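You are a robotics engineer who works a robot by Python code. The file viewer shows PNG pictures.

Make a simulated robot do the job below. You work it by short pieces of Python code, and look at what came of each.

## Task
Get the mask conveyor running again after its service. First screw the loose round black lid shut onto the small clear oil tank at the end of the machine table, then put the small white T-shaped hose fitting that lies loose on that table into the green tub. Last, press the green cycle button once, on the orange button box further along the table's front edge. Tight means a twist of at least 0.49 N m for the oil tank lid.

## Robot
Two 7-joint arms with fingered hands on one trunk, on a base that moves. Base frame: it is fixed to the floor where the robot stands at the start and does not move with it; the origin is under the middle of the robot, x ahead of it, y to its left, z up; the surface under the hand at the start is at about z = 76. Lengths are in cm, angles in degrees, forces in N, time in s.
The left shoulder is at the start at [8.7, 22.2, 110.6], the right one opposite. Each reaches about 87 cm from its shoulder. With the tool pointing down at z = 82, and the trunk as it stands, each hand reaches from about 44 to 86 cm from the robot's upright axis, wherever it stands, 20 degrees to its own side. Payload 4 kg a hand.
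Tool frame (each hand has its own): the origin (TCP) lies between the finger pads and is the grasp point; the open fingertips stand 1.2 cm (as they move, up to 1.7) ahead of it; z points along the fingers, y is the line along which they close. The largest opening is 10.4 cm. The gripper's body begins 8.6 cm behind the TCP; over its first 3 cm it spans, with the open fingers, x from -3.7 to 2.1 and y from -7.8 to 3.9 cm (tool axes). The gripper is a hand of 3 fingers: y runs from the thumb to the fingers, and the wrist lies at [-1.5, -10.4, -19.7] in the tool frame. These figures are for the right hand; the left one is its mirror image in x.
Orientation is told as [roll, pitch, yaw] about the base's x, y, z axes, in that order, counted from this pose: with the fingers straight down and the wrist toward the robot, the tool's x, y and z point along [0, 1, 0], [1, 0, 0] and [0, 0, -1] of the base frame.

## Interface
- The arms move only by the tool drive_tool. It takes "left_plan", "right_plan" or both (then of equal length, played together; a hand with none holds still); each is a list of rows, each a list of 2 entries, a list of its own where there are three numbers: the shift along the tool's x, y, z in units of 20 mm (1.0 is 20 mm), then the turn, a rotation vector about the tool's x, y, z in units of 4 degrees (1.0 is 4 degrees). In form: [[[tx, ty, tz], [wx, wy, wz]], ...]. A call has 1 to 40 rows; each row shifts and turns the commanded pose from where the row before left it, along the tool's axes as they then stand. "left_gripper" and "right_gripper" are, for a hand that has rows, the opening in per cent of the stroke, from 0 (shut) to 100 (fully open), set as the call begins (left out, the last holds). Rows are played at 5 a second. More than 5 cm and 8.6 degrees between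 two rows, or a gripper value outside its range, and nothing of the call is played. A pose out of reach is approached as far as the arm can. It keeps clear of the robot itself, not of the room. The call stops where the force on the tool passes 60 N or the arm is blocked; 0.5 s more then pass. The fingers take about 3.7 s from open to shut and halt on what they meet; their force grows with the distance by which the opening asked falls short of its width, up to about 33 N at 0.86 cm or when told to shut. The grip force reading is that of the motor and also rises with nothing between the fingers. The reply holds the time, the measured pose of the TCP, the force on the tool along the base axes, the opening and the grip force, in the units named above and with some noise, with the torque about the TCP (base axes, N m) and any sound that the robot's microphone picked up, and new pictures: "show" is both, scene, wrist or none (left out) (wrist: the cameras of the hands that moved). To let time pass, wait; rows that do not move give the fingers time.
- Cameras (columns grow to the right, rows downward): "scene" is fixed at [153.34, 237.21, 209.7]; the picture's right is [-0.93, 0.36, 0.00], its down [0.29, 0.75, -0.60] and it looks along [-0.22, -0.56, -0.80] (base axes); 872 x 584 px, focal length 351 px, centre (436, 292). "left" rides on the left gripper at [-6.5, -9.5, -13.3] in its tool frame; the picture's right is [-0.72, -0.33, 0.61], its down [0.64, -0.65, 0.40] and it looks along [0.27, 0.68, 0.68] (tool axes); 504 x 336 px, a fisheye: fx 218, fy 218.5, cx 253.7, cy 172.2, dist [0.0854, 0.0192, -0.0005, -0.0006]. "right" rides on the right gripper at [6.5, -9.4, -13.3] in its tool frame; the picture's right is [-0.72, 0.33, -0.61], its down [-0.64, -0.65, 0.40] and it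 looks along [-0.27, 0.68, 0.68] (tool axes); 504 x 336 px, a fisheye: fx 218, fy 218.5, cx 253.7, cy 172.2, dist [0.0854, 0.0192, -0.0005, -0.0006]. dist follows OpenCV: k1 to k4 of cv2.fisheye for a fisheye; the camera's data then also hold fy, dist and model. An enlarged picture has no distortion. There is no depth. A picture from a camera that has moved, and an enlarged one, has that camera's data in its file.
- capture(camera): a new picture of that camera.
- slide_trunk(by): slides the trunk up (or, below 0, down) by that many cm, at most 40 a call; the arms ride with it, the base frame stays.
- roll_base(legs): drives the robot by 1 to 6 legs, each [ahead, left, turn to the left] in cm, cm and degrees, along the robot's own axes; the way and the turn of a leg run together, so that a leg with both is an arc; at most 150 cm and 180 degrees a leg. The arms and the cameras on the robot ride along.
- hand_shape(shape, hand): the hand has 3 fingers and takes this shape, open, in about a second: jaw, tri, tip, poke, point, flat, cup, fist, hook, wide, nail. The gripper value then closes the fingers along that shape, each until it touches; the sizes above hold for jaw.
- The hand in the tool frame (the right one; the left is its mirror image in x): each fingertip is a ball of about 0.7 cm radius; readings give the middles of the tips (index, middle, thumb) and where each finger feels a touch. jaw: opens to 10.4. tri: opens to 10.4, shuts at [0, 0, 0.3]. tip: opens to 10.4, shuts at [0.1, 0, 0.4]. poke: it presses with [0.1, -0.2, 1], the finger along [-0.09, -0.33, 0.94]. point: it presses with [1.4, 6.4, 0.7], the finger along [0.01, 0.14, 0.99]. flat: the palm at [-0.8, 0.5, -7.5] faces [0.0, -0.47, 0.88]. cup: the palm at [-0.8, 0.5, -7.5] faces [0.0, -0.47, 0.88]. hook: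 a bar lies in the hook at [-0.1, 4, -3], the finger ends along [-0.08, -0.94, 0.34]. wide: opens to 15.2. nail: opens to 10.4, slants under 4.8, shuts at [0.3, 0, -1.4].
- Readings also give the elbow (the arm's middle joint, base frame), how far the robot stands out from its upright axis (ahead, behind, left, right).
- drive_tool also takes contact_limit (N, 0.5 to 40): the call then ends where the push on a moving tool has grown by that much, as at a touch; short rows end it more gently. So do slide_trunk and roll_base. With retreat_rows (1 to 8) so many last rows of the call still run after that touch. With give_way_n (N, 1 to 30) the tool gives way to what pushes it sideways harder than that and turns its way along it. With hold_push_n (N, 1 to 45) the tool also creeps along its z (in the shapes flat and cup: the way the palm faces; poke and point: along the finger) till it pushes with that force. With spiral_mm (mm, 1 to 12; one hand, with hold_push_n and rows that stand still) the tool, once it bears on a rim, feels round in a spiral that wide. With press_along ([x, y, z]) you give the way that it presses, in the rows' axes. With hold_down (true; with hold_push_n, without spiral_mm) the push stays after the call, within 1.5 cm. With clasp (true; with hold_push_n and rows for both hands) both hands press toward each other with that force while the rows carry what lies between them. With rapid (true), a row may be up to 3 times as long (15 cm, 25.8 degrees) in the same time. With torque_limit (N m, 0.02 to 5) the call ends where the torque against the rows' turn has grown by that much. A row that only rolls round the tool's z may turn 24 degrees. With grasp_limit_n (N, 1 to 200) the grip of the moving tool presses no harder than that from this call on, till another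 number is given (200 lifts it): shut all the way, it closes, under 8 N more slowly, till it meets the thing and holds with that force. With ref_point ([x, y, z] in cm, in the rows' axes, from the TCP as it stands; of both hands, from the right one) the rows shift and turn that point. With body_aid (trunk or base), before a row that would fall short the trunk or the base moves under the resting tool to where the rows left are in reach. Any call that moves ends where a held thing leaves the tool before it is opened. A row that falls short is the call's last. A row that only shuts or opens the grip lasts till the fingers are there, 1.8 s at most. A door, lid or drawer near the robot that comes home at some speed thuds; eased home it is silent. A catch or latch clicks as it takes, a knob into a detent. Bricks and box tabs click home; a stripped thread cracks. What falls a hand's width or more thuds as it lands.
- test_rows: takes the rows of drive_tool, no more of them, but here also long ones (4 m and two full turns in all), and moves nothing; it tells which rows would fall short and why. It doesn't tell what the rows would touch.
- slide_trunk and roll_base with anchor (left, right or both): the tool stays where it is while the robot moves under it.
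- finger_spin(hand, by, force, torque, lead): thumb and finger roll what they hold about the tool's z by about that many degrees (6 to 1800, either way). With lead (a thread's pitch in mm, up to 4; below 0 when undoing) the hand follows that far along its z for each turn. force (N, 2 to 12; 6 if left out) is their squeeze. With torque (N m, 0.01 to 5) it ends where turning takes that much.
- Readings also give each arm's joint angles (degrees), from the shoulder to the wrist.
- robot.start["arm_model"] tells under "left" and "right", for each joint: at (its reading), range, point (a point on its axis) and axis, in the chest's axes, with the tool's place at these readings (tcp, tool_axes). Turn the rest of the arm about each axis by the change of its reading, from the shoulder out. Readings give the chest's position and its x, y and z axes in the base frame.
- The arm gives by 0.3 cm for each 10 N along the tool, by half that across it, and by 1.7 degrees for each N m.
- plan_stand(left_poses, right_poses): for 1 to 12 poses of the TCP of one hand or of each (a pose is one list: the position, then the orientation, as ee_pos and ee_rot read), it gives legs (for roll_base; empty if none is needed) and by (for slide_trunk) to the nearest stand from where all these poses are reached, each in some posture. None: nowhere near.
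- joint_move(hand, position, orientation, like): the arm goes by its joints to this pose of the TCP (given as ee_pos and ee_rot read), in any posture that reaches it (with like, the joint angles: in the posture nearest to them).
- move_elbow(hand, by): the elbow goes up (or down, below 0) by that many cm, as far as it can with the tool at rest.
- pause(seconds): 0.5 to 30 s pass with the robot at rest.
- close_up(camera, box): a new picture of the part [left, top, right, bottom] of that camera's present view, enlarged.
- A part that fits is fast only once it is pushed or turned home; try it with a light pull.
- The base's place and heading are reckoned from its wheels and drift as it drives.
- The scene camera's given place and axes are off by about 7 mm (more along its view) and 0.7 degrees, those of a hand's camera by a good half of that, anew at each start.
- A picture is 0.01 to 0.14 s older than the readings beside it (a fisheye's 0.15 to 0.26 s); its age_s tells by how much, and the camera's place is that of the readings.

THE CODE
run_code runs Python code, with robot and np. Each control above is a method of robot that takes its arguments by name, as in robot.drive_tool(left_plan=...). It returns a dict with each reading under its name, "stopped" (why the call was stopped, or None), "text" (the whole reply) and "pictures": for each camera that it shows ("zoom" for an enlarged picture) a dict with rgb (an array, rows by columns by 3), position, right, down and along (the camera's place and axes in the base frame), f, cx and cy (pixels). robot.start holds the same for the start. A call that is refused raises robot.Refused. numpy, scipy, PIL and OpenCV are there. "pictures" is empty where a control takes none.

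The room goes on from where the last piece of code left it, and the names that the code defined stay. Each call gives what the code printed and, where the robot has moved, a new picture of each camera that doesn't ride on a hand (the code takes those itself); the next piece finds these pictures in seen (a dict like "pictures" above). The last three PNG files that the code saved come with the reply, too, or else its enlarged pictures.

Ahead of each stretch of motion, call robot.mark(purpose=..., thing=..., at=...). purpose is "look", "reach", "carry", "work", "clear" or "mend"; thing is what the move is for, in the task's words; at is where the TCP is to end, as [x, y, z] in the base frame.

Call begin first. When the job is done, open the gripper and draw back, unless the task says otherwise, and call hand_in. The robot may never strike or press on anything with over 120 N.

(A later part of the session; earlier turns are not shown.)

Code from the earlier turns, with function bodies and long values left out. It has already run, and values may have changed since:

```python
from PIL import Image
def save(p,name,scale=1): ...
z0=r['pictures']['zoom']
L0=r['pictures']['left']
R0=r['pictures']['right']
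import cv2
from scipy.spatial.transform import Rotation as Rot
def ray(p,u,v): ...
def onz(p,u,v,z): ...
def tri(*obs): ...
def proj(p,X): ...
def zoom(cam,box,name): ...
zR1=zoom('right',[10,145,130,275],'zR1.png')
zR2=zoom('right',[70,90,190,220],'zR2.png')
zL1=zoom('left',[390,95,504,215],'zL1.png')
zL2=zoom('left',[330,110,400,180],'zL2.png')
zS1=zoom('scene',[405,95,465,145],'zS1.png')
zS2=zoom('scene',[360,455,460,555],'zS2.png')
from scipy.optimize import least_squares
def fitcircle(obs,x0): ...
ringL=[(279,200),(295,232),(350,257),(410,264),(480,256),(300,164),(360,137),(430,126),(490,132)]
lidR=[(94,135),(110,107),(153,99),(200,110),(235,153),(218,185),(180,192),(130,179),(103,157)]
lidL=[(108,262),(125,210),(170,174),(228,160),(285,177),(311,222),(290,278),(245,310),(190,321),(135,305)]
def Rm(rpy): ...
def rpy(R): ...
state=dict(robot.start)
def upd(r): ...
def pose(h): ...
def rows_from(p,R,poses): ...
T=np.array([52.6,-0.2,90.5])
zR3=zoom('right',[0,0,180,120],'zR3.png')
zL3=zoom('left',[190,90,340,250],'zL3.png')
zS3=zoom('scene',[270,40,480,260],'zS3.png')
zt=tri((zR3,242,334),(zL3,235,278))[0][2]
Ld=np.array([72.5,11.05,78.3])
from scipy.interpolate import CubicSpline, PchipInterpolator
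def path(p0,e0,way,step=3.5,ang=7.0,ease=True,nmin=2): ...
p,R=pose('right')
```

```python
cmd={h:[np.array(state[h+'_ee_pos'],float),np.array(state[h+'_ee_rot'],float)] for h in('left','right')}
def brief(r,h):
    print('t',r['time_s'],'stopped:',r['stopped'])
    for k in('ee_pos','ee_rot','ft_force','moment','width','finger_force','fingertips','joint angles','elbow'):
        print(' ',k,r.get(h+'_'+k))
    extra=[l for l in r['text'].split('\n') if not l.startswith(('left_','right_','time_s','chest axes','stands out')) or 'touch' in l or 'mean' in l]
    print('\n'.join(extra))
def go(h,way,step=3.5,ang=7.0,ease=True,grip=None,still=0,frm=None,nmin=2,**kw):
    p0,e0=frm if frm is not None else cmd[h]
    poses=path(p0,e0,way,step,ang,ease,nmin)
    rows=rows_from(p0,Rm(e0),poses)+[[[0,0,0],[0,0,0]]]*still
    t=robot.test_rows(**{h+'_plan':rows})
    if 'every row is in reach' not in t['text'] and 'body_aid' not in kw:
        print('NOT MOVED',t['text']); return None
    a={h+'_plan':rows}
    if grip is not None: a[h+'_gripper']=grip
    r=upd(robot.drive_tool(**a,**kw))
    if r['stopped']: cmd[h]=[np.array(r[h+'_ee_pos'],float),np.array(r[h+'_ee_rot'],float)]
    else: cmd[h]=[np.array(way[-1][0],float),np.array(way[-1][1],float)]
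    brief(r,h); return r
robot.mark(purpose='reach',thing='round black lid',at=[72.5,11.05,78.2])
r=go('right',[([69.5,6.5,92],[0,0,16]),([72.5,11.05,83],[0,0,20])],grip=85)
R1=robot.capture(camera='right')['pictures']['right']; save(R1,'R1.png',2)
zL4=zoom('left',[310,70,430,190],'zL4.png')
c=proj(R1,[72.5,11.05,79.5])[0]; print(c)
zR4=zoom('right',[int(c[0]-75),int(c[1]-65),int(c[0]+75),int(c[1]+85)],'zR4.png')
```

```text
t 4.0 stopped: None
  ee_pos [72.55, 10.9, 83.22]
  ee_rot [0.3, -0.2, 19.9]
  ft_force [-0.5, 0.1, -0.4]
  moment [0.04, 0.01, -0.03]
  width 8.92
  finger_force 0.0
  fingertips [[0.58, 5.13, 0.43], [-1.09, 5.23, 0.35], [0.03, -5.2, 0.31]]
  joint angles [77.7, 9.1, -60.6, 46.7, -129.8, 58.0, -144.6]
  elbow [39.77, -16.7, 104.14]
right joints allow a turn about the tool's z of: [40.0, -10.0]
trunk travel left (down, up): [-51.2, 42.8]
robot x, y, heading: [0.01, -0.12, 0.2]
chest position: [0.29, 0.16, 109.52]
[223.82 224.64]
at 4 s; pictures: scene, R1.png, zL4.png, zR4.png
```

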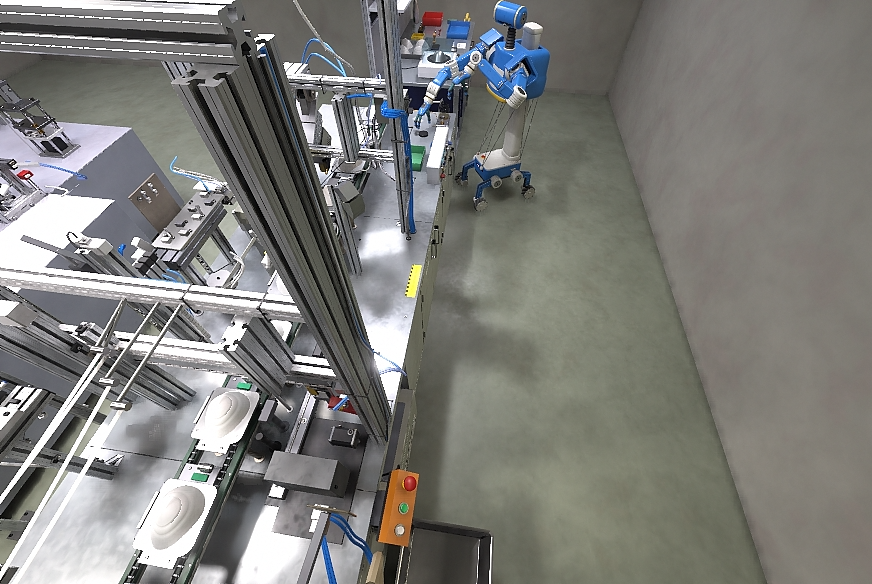

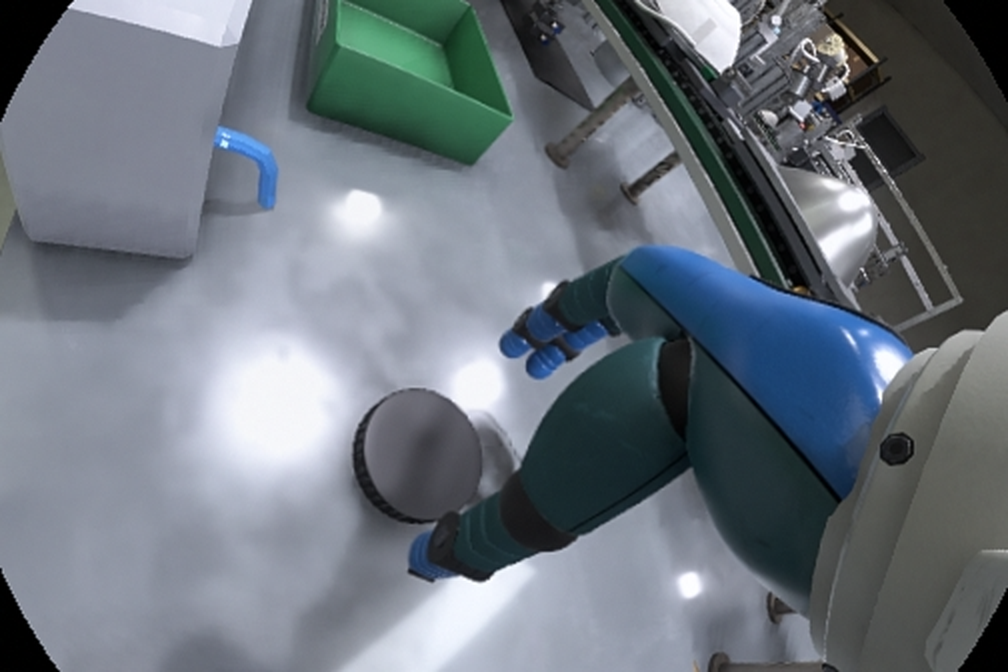

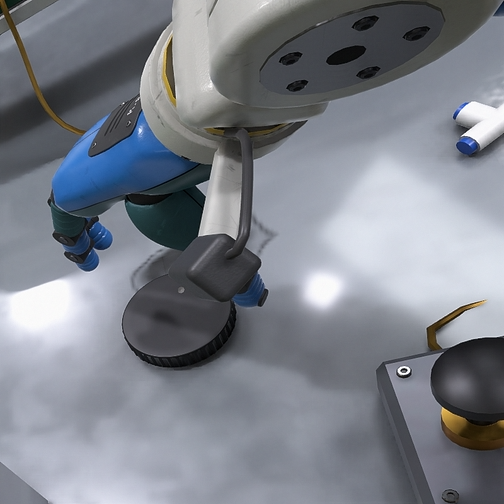

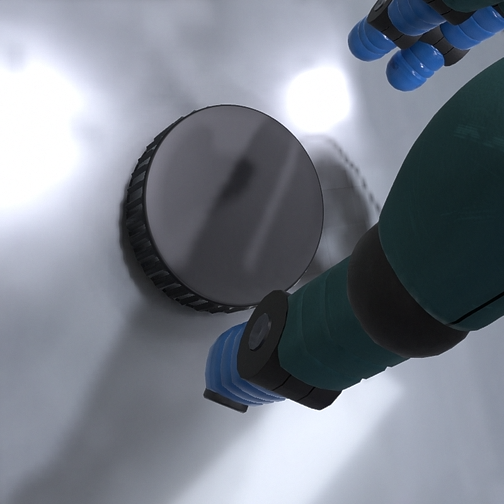

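```python
def tips(h):
    p,R=pose(h); return p+np.array(state[h+'_fingertips'])@R.T
tp1=tips('right'); print(tp1)
print(proj(zR4,tp1)); print(proj(zL4,tp1))
lidR4=[(143,205),(155,155),(185,117),(228,104),(275,119),(310,160),(324,212),(313,260),(232,306),(190,291),(158,255)]
print(fitcircle([(zR2,lidR),(zR4,lidR4)],[72,11,78,3.5]))
print(fitcircle([(zR2,lidR),(zR4,lidR4),(zL2,lidL)],[72,11,78,3.5]))
print(fitcircle([(zR4,lidR4),(zL2,lidL)],[72,11,78,3.5]))
print(zL4['position'],zL4['along'])
zS4=zoom('scene',[400,105,460,145],'zS4.png'); print(proj(zS4,tp1))
def over(p,pts,name,scale=2,col=(255,0,0)):
    im=np.array(Image.fromarray(p['rgb']).resize((p['rgb'].shape[1]*scale,p['rgb'].shape[0]*scale),Image.LANCZOS))
    for u,v in proj(p,pts): cv2.circle(im,(int(round((u+.5)*scale-.5)),int(round((v+.5)*scale-.5))),2,col,-1)
    Image.fromarray(im).save(name)
def circ(x,y,z,r,n=36): a=np.linspace(0,2*np.pi,n,endpoint=False); return np.c_[x+r*np.cos(a),y+r*np.sin(a),np.full(n,z)]
over(zR4,np.r_[tp1,circ(72.62,11.06,77.98,3.33)],'a.png'); over(zL4,np.r_[tp1,circ(72.62,11.06,77.98,3.33)],'b.png')
```

```text
[[77.18 13.19 82.81]
 [77.84 11.66 82.88]
 [67.65  9.16 82.89]]
[[380.1   33.73]
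 [417.88  62.85]
 [256.76 356.27]]
[[ 83.45 262.28]
 [ 96.02 240.9 ]
 [242.8  295.16]]
(array([72.77, 11.27, 77.49,  3.34]), array([ 0.  ,  0.06, -0.01,  0.12,  0.02,  0.08, -0.04, -0.07, -0.05,
        0.04, -0.06, -0.01, -0.01, -0.04, -0.1 , -0.03, -0.01,  0.02,
        0.04,  0.04]))
(array([72.65, 11.16, 77.82,  3.32]), array([ 0.01,  0.03, -0.07,  0.04, -0.01,  0.1 ,  0.01, -0.01, -0.01,
        0.15,  0.08,  0.11,  0.05, -0.07, -0.23, -0.23, -0.22, -0.08,
        0.02,  0.09,  0.  ,  0.16,  0.23,  0.2 ,  0.08,  0.02, -0.02,
       -0.09, -0.17, -0.17]))
(array([72.12, 11.32, 78.68,  3.2 ]), array([ 0.07, -0.  ,  0.03, -0.01, -0.11, -0.24, -0.22, -0.2 , -0.09,
       -0.02,  0.03,  0.06,  0.19,  0.24,  0.21,  0.1 ,  0.06,  0.06,
        0.  , -0.08, -0.09]))
[ 45.49  20.44 119.76] [ 0.68  0.27 -0.68]
[[308.69 318.6 ]
 [284.63 304.07]
 [465.67 239.07]]
at 4 s; pictures: zS4.png, a.png, b.png
```

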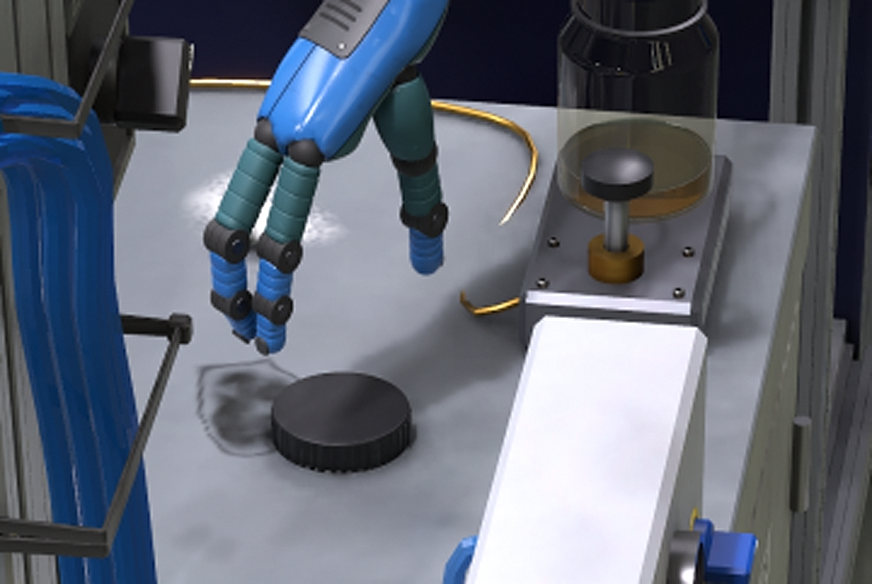

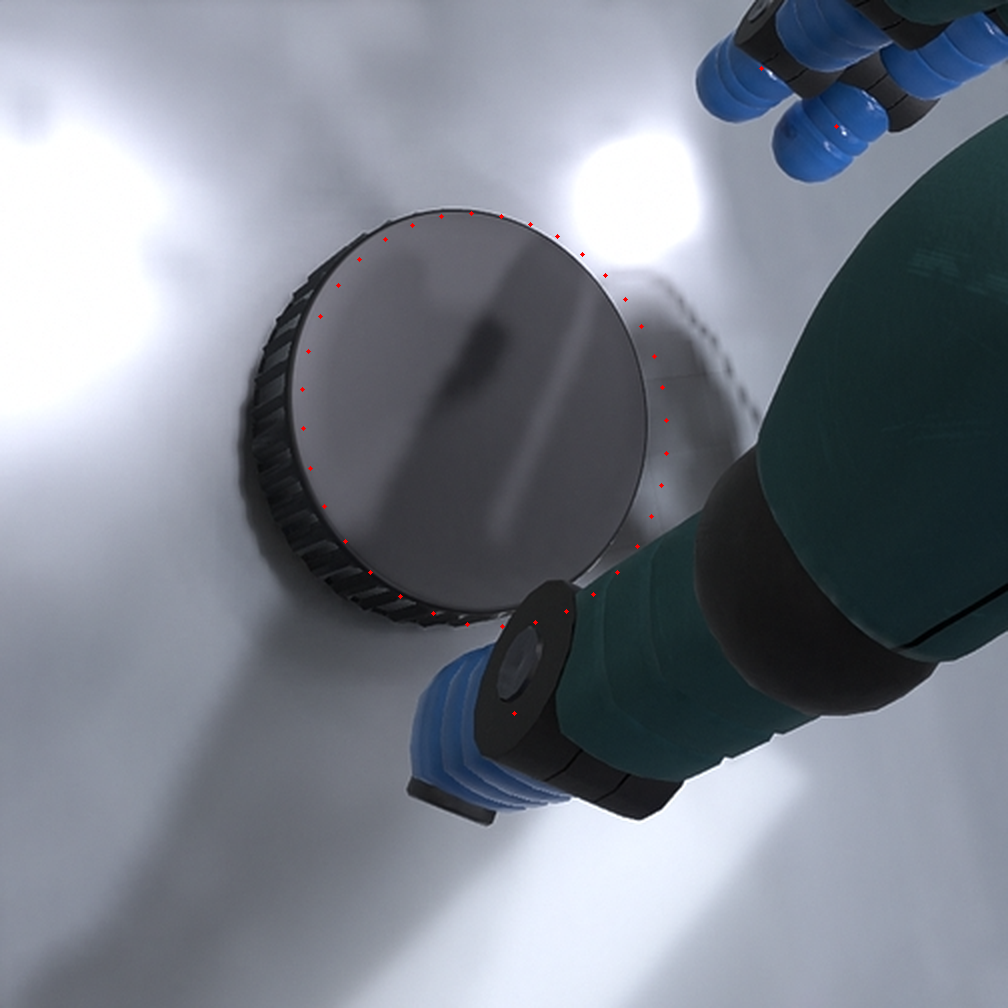

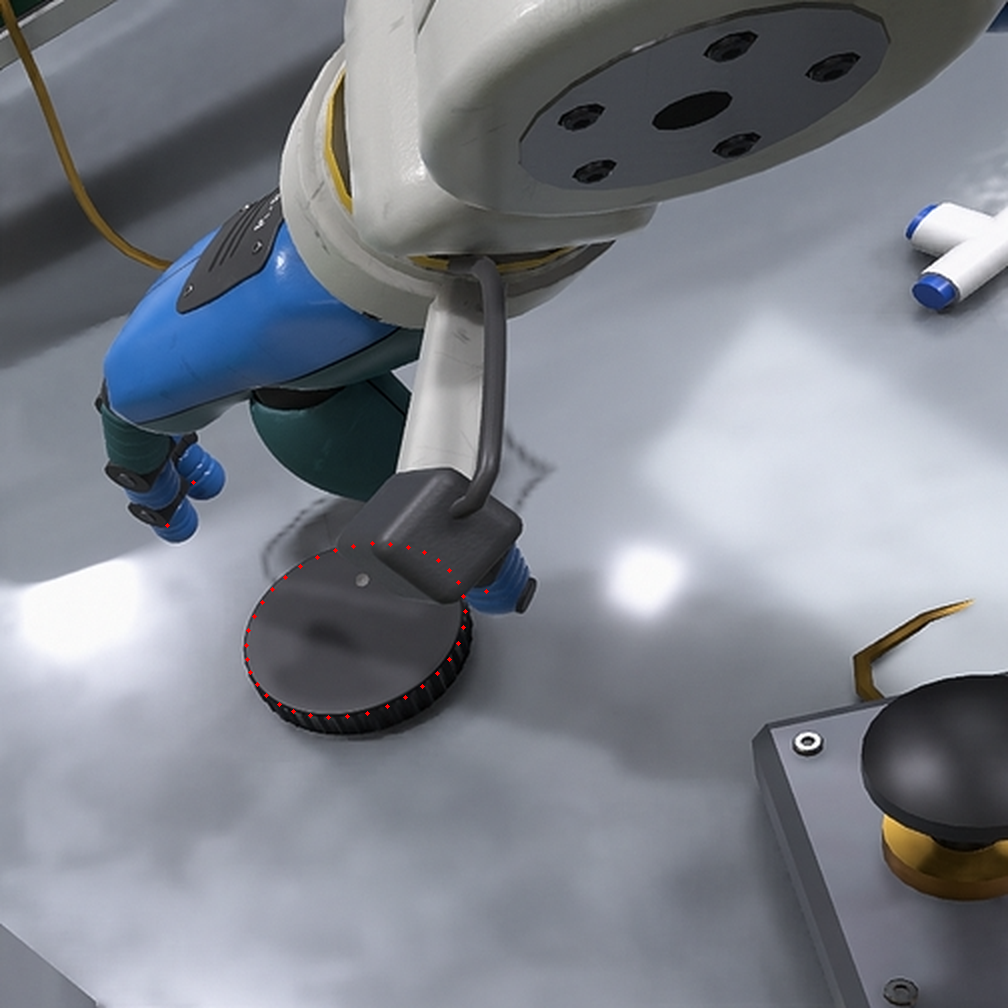

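```python
def corr(p,e):
    q=dict(p); M=np.array([p['right'],p['down'],p['along']],float).T
    q['position']=np.array(p['position'])+M@e[:3]
    M2=M@Rot.from_rotvec(e[3:6],degrees=True).as_matrix()
    q['right'],q['down'],q['along']=M2.T
    return q
def tag(c,*ps):
    for p in ps: p['cam']=c
tag(0,R0,R1,zR1,zR2,zR3,zR4); tag(1,L0,zL1,zL2,zL3,zL4); tag(2,z0,zS1,zS2,zS3,zS4)
PTS={
'fitA':[(zR2,374,358),(zL1,131,117),(zS1,246,312),(zL4,466,145)],
'fitB':[(zR2,419,391),(zL1,179,82)],
'fitS':[(zR2,417,353),(zL1,127,92),(zS1,209,305)],
's1':[(zR1,324,120),(zL1,86,279.5),(zS1,463,343),(zL4,403.5,371),(zR2,31,310),(zS4,542.5,283)],
's2':[(zR1,168,147),(zL1,119.5,369),(zS1,573,351),(zS4,679,293)],
's3':[(zR1,189,207),(zL1,208,358.5),(zS1,580,318),(zS4,688,252)],
's4':[(zR1,344,170),(zS4,553.5,242),(zR2,61,383)],
'hose':[(zR1,426,171),(zL1,145.5,229),(zR2,180,384)],
'hose2':[(zR1,444,254),(zS4,501,224),(zL1,292,206)],
'tub1':[(zR3,242,334),(zL3,235,278),(R1,336/2,46/2)],
'tub2':[(zR3,370,363),(zL3,242,139),(R1,512/2,118/2)],
'tub3':[(zR3,367,392),(zL3,276,169),(R1,472/2,164/2)],
'box':[(zR3,219,443),(zL3,431,343),(R1,192/2,259/2)],
'post':[(zR3,425,379),(zL3,223,91),(R1,556/2,155/2)],
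'stain':[(zR2,333,213),(zL2,335,39),(zS4,198,367)],
'corner':[(R0,119/2,655/2),(zS4,815,126)],
}
del PTS['stain']
PTS['stainA']=[(zR2,333,213),(zL2,335,39)]
PTS['stainB']=[(zR2,292,235),(zL2,394,93)]
CIR={'lid':([(zR2,lidR),(zR4,lidR4),(zL2,lidL),(zS4,[(272,408),(411,410),(341,372.5),(342,445)])],[72.6,11.1,77.8,3.33]),
     'ring':([(zR1,[(174.5,258),(200,298),(255,311.5),(320,296),(381,225),(360,189),(295,173),(230,192),(190,226)]),(zL1,ringL),(zS1,[(485.5,117),(596.5,118),(541,90.5),(541,144.5)])],[52.6,-0.2,88.4,3.39])}
KN=[(zR4,tp1[0],366,42),(zR4,tp1[1],405,72),(zL4,tp1[0],88,260),(zL4,tp1[1],102,238),(zL4,tp1[2],250,293),(zS4,tp1[0],269,340),(zS4,tp1[1],244,328),(zS4,tp1[2],426,259)]
def bundle(wk=0.25):
    names=list(PTS); cn=list(CIR)
    x0=np.r_[np.zeros(18),np.concatenate([tri(*PTS[n])[0] for n in names]),np.concatenate([CIR[n][1] for n in cn])]
    def res(x):
        E=x[:18].reshape(3,6); cache={}
        def C(p):
            if id(p) not in cache: cache[id(p)]=corr(p,E[p['cam']])
            return cache[id(p)]
        out=[(E/np.array([[.25]*3+[.25]*3,[.25]*3+[.25]*3,[.5,.5,1,.45,.45,.45]])).ravel()]
        for i,n in enumerate(names):
            X=x[18+3*i:21+3*i]
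            for p,u,v in PTS[n]:
                o,d=ray(C(p),u,v); out.append(np.cross(X-o,d)/(0.05 if n[0]=='s' and len(n)==2 else 0.12))
        k=18+3*len(names)
        for i,n in enumerate(cn):
            c=x[k+4*i:k+4*i+4]
            for p,pts in CIR[n][0]:
                for u,v in pts:
                    P=onz(C(p),u,v,c[2]); out.append([(np.hypot(P[0]-c[0],P[1]-c[1])-c[3])/0.08])
        for p,X,u,v in KN:
            o,d=ray(C(p),u,v); out.append(np.cross(X-o,d)/wk)
        return np.concatenate(out)
    s=least_squares(res,x0,loss='soft_l1')
    x=s.x;k=18+3*len(names)
    print('cost',s.cost,len(s.fun)); print(x[:18].reshape(3,6))
    out={n:x[18+3*i:21+3*i] for i,n in enumerate(names)}; out.update({n:x[k+4*i:k+4*i+4] for i,n in enumerate(cn)})
    for n in out: print(n,out[n])
    return x[:18].reshape(3,6),out
E,W=bundle()
```

```text
cost 20.9221846775159 257
[[ 0.22 -0.19 -0.08 -0.02  0.09 -0.13]
 [-0.15 -0.13  0.01 -0.37 -0.11 -0.05]
 [ 0.06 -0.13  0.3   0.18  0.19  0.5 ]]
fitA [70.24 -6.06 76.84]
fitB [69.97 -9.57 77.19]
fitS [72.24 -7.77 76.89]
s1 [60.66  6.84 79.25]
s2 [54.76 10.22 79.22]
s3 [52.79  6.74 79.22]
s4 [58.67  3.41 79.25]
hose [62.47  0.57 76.12]
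hose2 [58.22 -4.94 76.11]
tub1 [80.18 34.75 81.85]
tub2 [93.06 27.82 82.06]
tub3 [93.01 27.73 76.34]
box [68.39 25.73 76.09]
post [108.72  27.62  76.41]
corner [39.18 -8.24 76.07]
stainA [77.16  2.71 76.42]
stainB [73.88  3.2  76.27]
lid [73.02 11.24 77.57  3.36]
ring [52.74 -0.13 88.36  3.4 ]
at 4 s; pictures: none, as the robot has not moved
```

```python
def meas(h): 
    e=np.array(state[h+'_ee_rot'],float); e[2]+=360*np.round((cmd[h][1][2]-e[2])/360)
    return [np.array(state[h+'_ee_pos'],float),e]
robot.mark(purpose='reach',thing='round black lid',at=[72.97,11.32,77.4])
r=go('right',[([72.95,11.3,80],[0,0,20]),([72.97,11.32,77.4],[0,0,20])],step=1.0,frm=meas('right'),contact_limit=4)
c=proj(robot.capture(camera='right')['pictures']['right'],[73,11.25,77.5])[0]; print(c)
BOXR=[int(c[0]-75),int(c[1]-70),int(c[0]+75),int(c[1]+80)]
zR5=zoom('right',BOXR,'zR5.png'); zS5=zoom('scene',[400,105,460,145],'zS5.png')
```

```text
t 6.8 stopped: None
  ee_pos [73.07, 11.46, 77.43]
  ee_rot [-0.2, 0.3, 20.0]
  ft_force [-0.2, 0.0, 0.8]
  moment [-0.05, 0.03, -0.02]
  width 8.92
  finger_force 0.0
  fingertips [[0.58, 5.13, 0.43], [-1.09, 5.23, 0.35], [0.03, -5.2, 0.31]]
  joint angles [76.0, 2.5, -62.7, 34.3, -129.4, 50.2, -148.2]
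  elbow [38.9, -13.52, 102.22]
right joints allow a turn about the tool's z of: [20.0, -10.0]
trunk travel left (down, up): [-51.2, 42.8]
robot x, y, heading: [0.01, -0.12, 0.2]
chest position: [0.29, 0.19, 109.52]
[252.97 215.36]
at 7 s; pictures: scene, zR5.png, zS5.png
```

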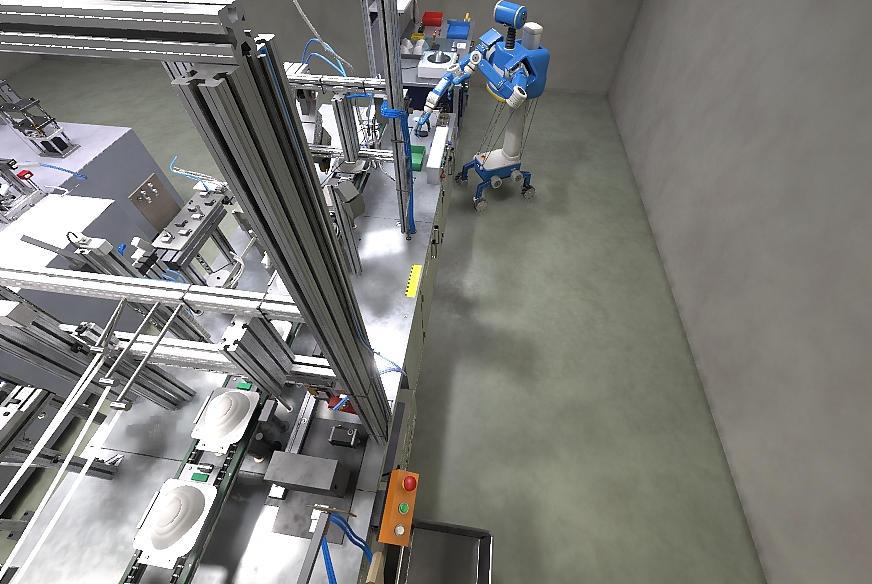

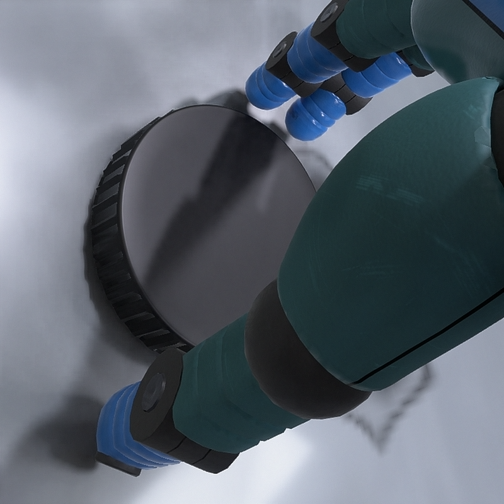

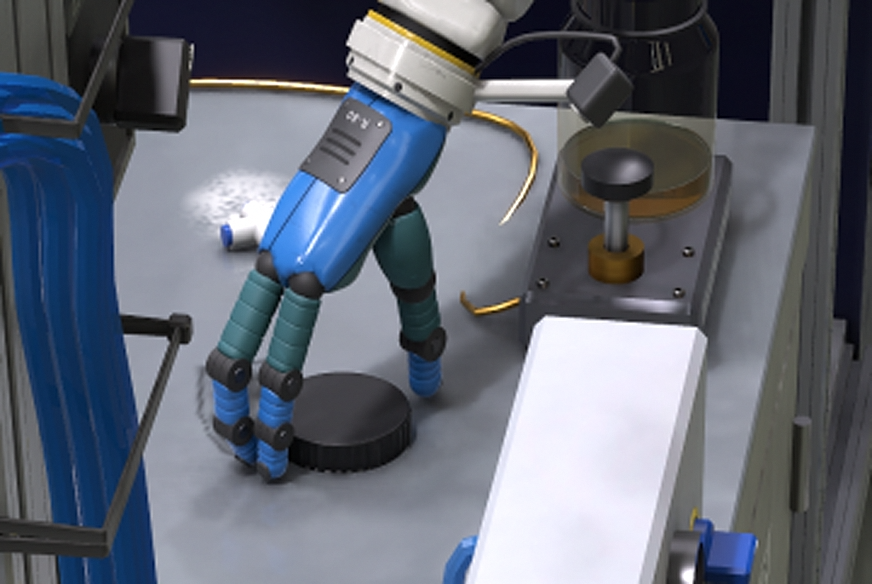

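```python
Z=[[0,0,0],[0,0,0]]
r=upd(robot.drive_tool(right_plan=[Z]*2,right_gripper=0)); brief(r,'right')
zR6=zoom('right',BOXR,'zR6.png'); zS6=zoom('scene',[400,105,460,145],'zS6.png')
```

```text
t 9.2 stopped: None
  ee_pos [73.07, 11.41, 77.45]
  ee_rot [-0.2, 0.3, 20.0]
  ft_force [-0.3, -0.8, -0.2]
  moment [-0.02, 0.0, 0.04]
  width 5.41
  finger_force 32.9
  fingertips [[0.65, 3.68, 0.41], [-1.09, 3.56, 0.35], [-0.01, -3.81, 0.24]]
  joint angles [76.0, 2.6, -62.8, 34.5, -129.4, 50.2, -148.1]
  elbow [39.04, -13.81, 102.16]
left_mean force: [-0.01, -0.07, -0.01]
right_mean force: [0.13, 0.06, -0.07]
right_touch: [[0.61, 3.26, 0.4], [-0.88, 3.25, 0.4], [-0.06, -3.49, 0.34]]
right joints allow a turn about the tool's z of: [20.0, -10.0]
trunk travel left (down, up): [-51.2, 42.8]
robot x, y, heading: [0.01, -0.12, 0.2]
chest position: [0.29, 0.18, 109.52]
at 9 s; pictures: scene, zR6.png, zS6.png
```

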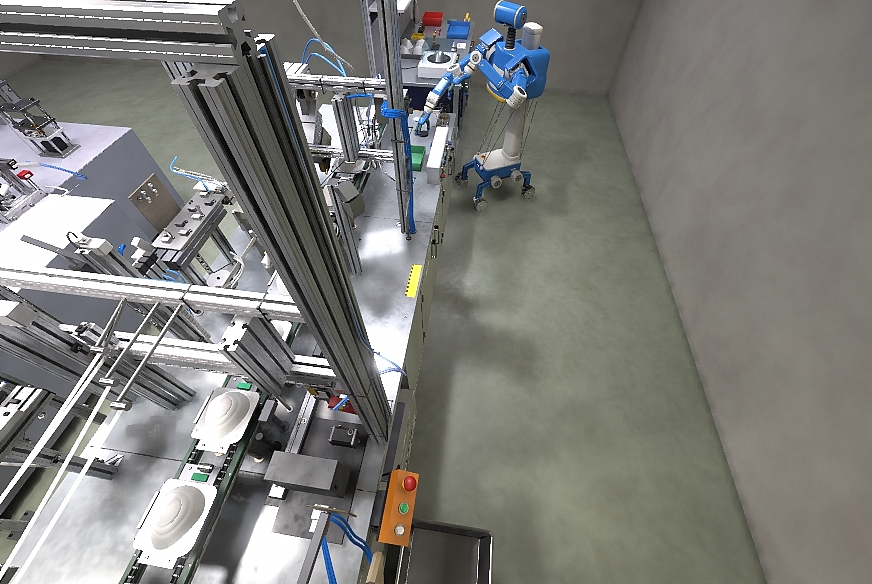

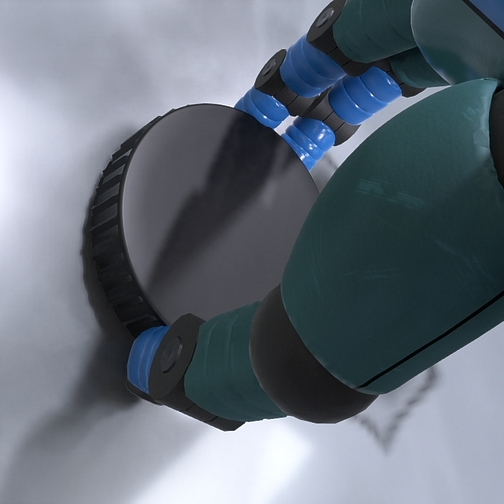

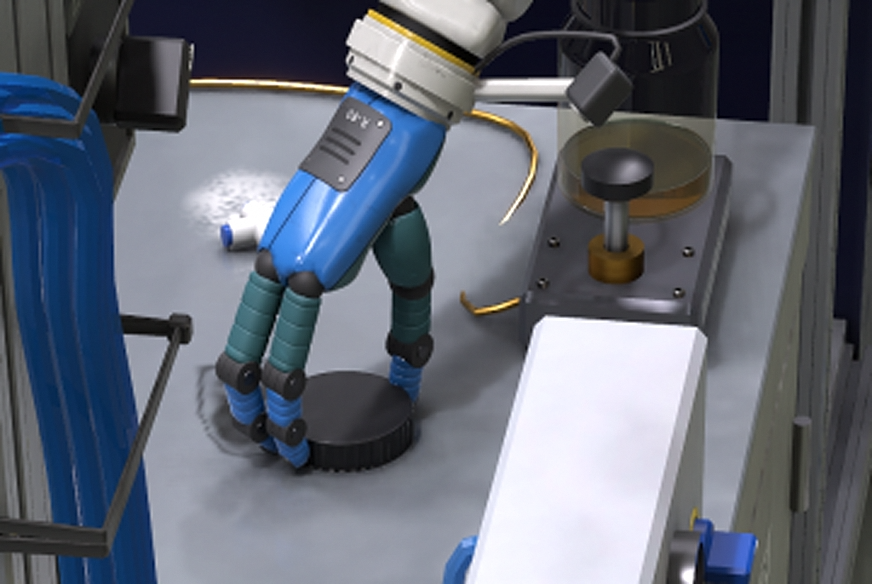

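```python
lc=np.array([-0.11,-0.08,0.0])
TK=np.array([52.74,-0.13,0])
Y0=55
tgt=TK+[0,0,92.8]-Rm([0,0,Y0])@lc
robot.mark(purpose='carry',thing='round black lid',at=[float(tgt[0]),float(tgt[1]),90.5])
r=go('right',[([72.2,10.9,83],[0,0,21]),([63,5.7,94],[0,0,38]),(tgt,[0,0,Y0])],step=3.0,frm=[np.array([73.03,11.39,77.4]),np.array([-0.05,0.15,20.])])
zR7=zoom('right',BOXR,'zR7.png'); BOXS=[420,88,468,120]; zS7=zoom('scene',BOXS,'zS7.png'); zL7=zoom('left',[410,85,504,195],'zL7.png')
```

```text
t 12.4 stopped: None
  ee_pos [52.67, -0.09, 92.7]
  ee_rot [0.0, 0.1, 55.1]
  ft_force [-0.2, -0.5, 0.1]
  moment [0.0, -0.01, -0.06]
  width 5.32
  finger_force 32.9
  fingertips [[0.6, 3.58, 0.41], [-1.09, 3.56, 0.35], [-0.01, -3.81, 0.24]]
  joint angles [64.1, 46.3, -50.2, 112.1, -109.5, 70.1, -161.2]
  elbow [36.05, -38.34, 104.56]
right_touch: [[0.58, 3.32, 0.42], [-0.9, 3.19, 0.5], [0.0, -3.39, 0.28]]
right joints allow a turn about the tool's z of: [360.0, 0.0]
trunk travel left (down, up): [-51.2, 42.8]
robot x, y, heading: [0.01, -0.12, 0.2]
chest position: [0.31, 0.12, 109.78]
at 12 s; pictures: scene, zR7.png, zS7.png, zL7.png
```

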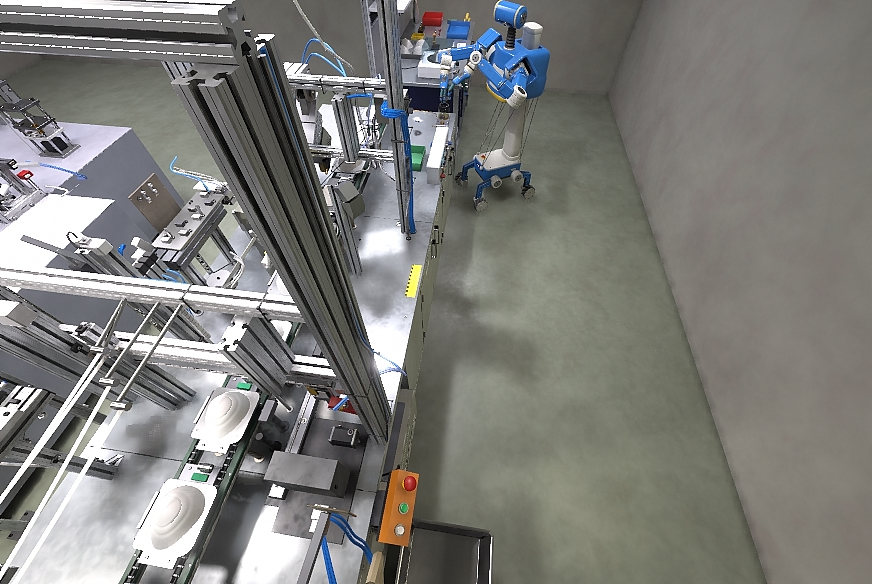

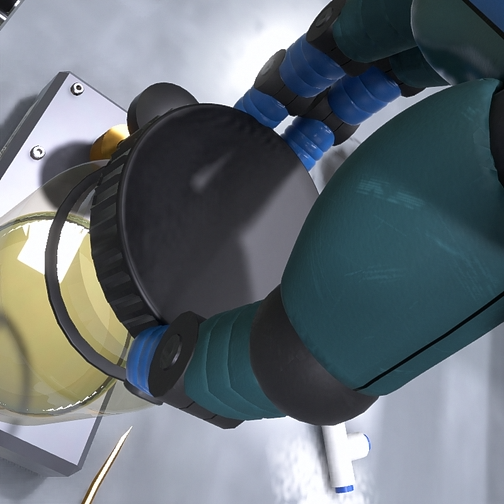

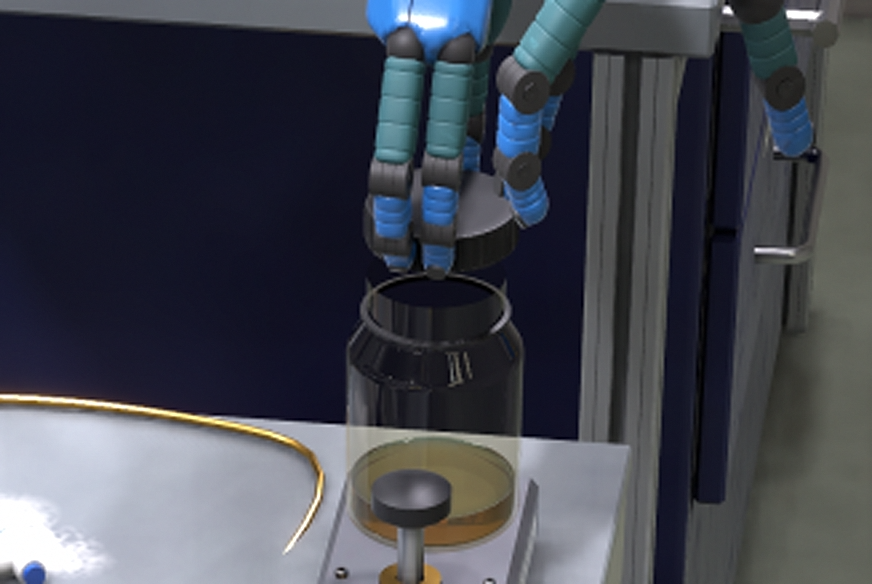

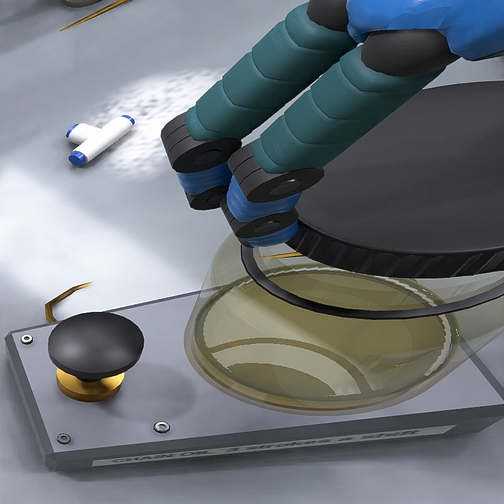

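```python
tag(0,zR5,zR6,zR7);tag(1,zL7);tag(2,zS7)
PTS['s2'].append((zR7,78,89)); PTS['s3'].append((zR7,38,152)); PTS['hose2'].append((zR7,131,426))
CIR['ring'][0].append((zR7,[(45,265),(52,220),(75,186),(52,312),(75,350),(110,377)]))
E,W=bundle()
p,R=pose('right'); lt=p+R@np.array([-0.11,-0.06,-0.13]); print('lid top centre',lt)
rg=W['ring']
pts=np.r_[circ(*rg),circ(*lt,3.36),circ(lt[0],lt[1],lt[2]-1.48,3.45)]
for z,n in((zR7,'a'),(zL7,'b')): over(corr(z,E[z['cam']]),pts,n+'.png')
over(corr(zS7,E[2]),pts,'c.png',3); Image.open('c.png').crop((900,400,1750,1300)).save('c.png')
```

```text
cost 21.84216943098678 272
[[ 0.22 -0.21 -0.08 -0.06  0.05 -0.1 ]
 [-0.17 -0.12  0.02 -0.36 -0.11 -0.02]
 [ 0.02 -0.15  0.4   0.19  0.2   0.52]]
fitA [70.21 -6.03 76.86]
fitB [69.94 -9.54 77.2 ]
fitS [72.22 -7.74 76.91]
s1 [60.65  6.87 79.26]
s2 [54.76 10.25 79.24]
s3 [52.78  6.79 79.25]
s4 [58.65  3.44 79.27]
hose [62.45  0.6  76.14]
hose2 [58.21 -4.87 76.16]
tub1 [80.18 34.76 81.86]
tub2 [93.06 27.83 82.05]
tub3 [93.   27.74 76.34]
box [68.38 25.75 76.12]
post [108.72  27.63  76.4 ]
corner [39.17 -8.19 76.09]
stainA [77.14  2.73 76.43]
stainB [73.86  3.22 76.28]
lid [73.   11.26 77.59  3.36]
ring [52.72 -0.11 88.36  3.41]
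lid top centre [52.73 -0.2  92.83]
at 12 s; pictures: a.png, b.png, c.png
```

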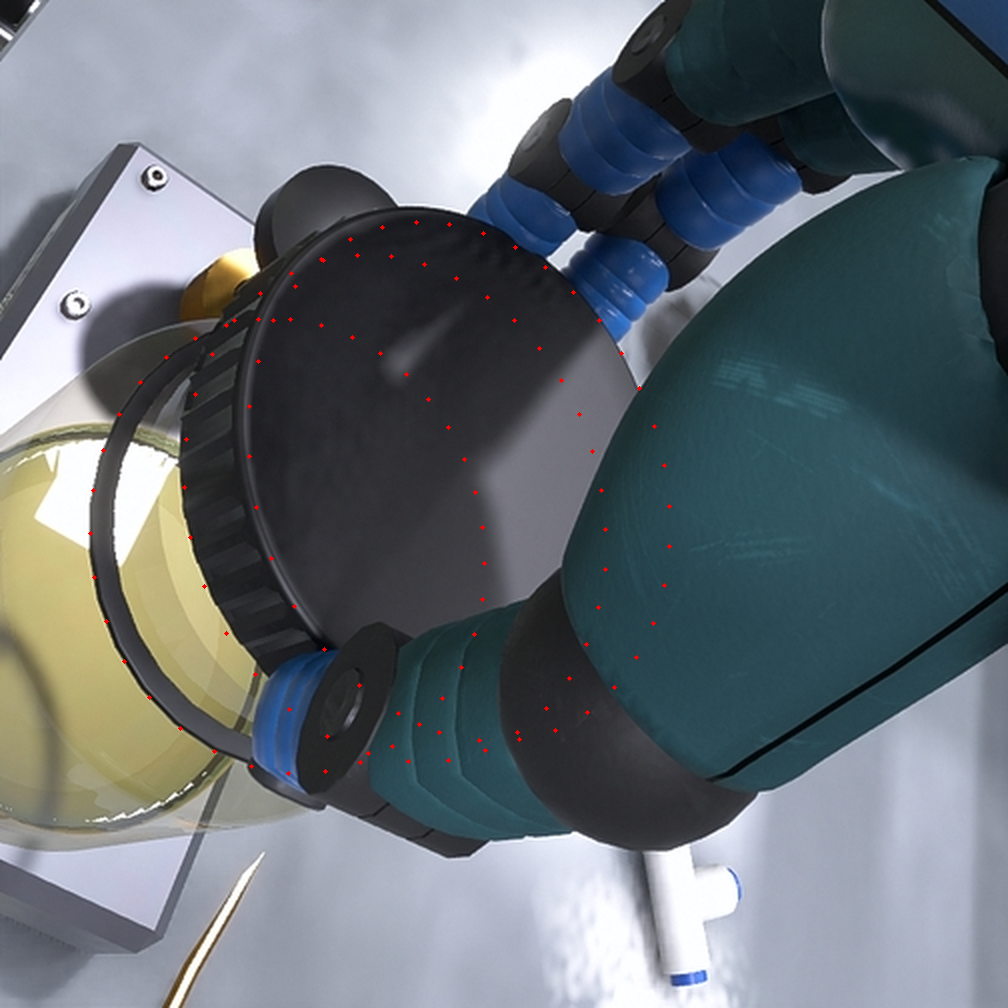

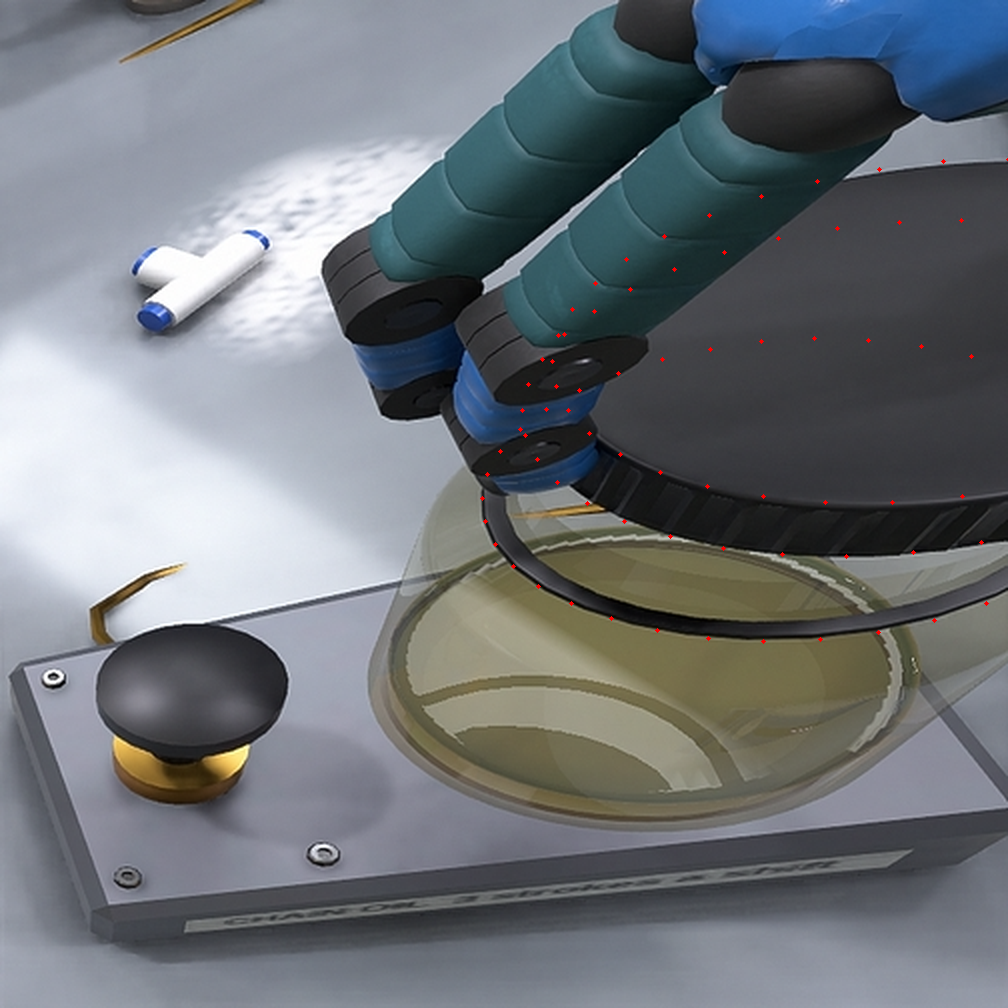

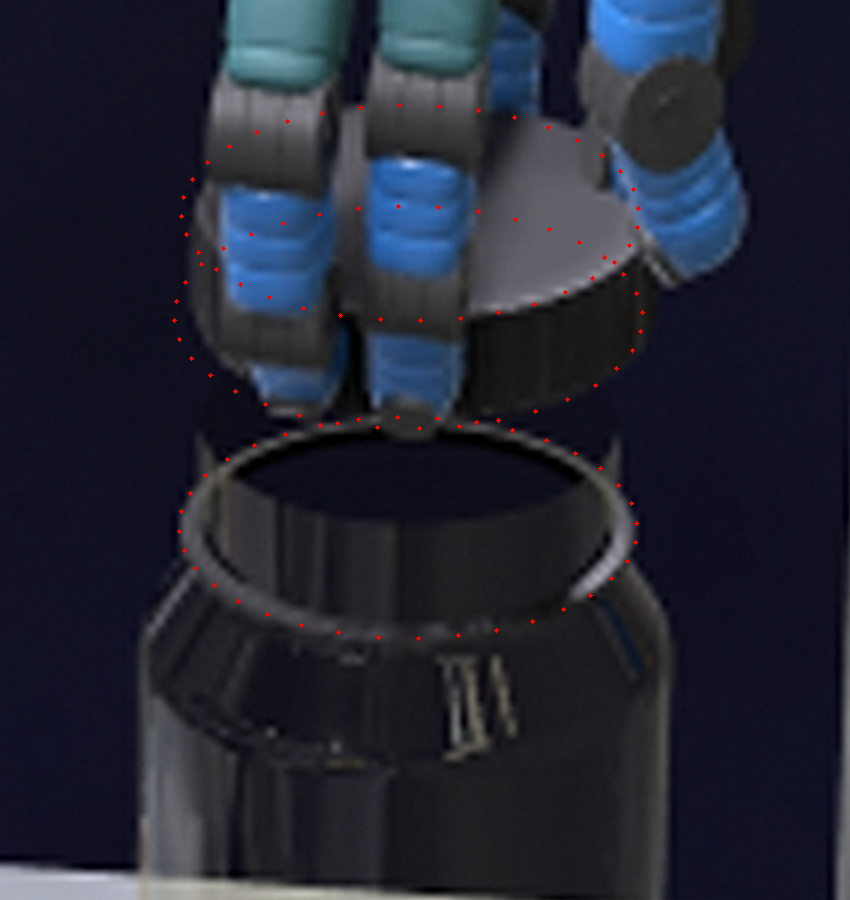

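```python
C=lambda p: corr(p,E[p['cam']])
a=[(120,215),(128,165),(150,125),(203,103),(240,110),(280,137),(312,180),(135,282),(163,324)]
b=[(u/2,v/2) for u,v in [(600,438),(660,474),(760,498),(860,503),(960,497),(1005,490),(880,172),(1000,162)]]
c=[((u+900)/3-.33,(v+400)/3-.33) for u,v in [(197,205),(520,114),(580,138),(520,308),(600,280)]]
print(fitcircle([(C(zR7),a),(C(zL7),b),(C(zS7),c)],[52.7,0,92.8,3.36]))
print(fitcircle([(C(zR7),a),(C(zL7),b)],[52.7,0,92.8,3.36]))
# neck top height from the scene picture
for u,v in [((400+900)/3,(521+400)/3)]:
    print(least_squares(lambda z:np.hypot(*(onz(C(zS7),u,v,z[0])[:2]-rg[:2]))-3.15,[90.]).x)
```

```text
(array([52.61, -0.08, 92.91,  3.34]), array([ 0.03,  0.03,  0.11,  0.09,  0.06, -0.  , -0.03,  0.04,  0.02,
       -0.05, -0.01, -0.03, -0.07, -0.09, -0.1 ,  0.04,  0.03, -0.06,
        0.01, -0.08,  0.02,  0.06]))
(array([52.54, -0.09, 92.98,  3.33]), array([ 0.01,  0.01,  0.08,  0.06,  0.03, -0.03, -0.05,  0.03,  0.02,
        0.02,  0.05,  0.02, -0.05, -0.08, -0.1 ,  0.01, -0.02]))
[89.92]
at 12 s; pictures: none, as the robot has not moved
```

```python
p0,e0=meas('right')
robot.mark(purpose='carry',thing='round black lid',at=[52.78,-0.11,90.2])
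r=go('right',[(p0+[0.1,-0.02,-1.0],e0),(p0+[0.1,-0.02,-3.0],e0)],step=0.3,frm=[p0,e0],contact_limit=4)
zR8=zoom('right',BOXR,'zR8.png'); zS8=zoom('scene',BOXS,'zS8.png'); zL8=zoom('left',[410,85,504,195],'zL8.png')
```

```text
t 15.4 stopped: stopped in row 12 (right hand): the force on the tool changed by as much as was asked; the commanded pose now lies on the row's line, as far along as the tool got
  ee_pos [52.82, -0.02, 90.18]
  ee_rot [0.0, 0.0, 55.1]
  ft_force [1.6, 1.7, -0.2]
  moment [0.05, -0.07, -0.02]
  width 5.17
  finger_force 32.6
  fingertips [[0.6, 3.58, 0.41], [-1.09, 3.56, 0.35], [-0.05, -3.77, 0.31]]
  joint angles [61.4, 45.7, -51.0, 111.9, -112.1, 68.5, -162.0]
  elbow [35.21, -38.35, 102.69]
right_touch: [[0.59, 3.35, 0.37], [-1.02, 3.14, 0.35], [-0.14, -3.46, 0.21]]
right joints allow a turn about the tool's z of: [360.0, 0.0]
trunk travel left (down, up): [-51.2, 42.8]
robot x, y, heading: [0.01, -0.12, 0.2]
chest position: [0.25, 0.27, 109.57]
stopped in row 12 (right hand): the force on the tool changed by as much as was asked; the commanded pose now lies on the row's line, as far along as the tool got
at 15 s; pictures: scene, zR8.png, zS8.png, zL8.png
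```

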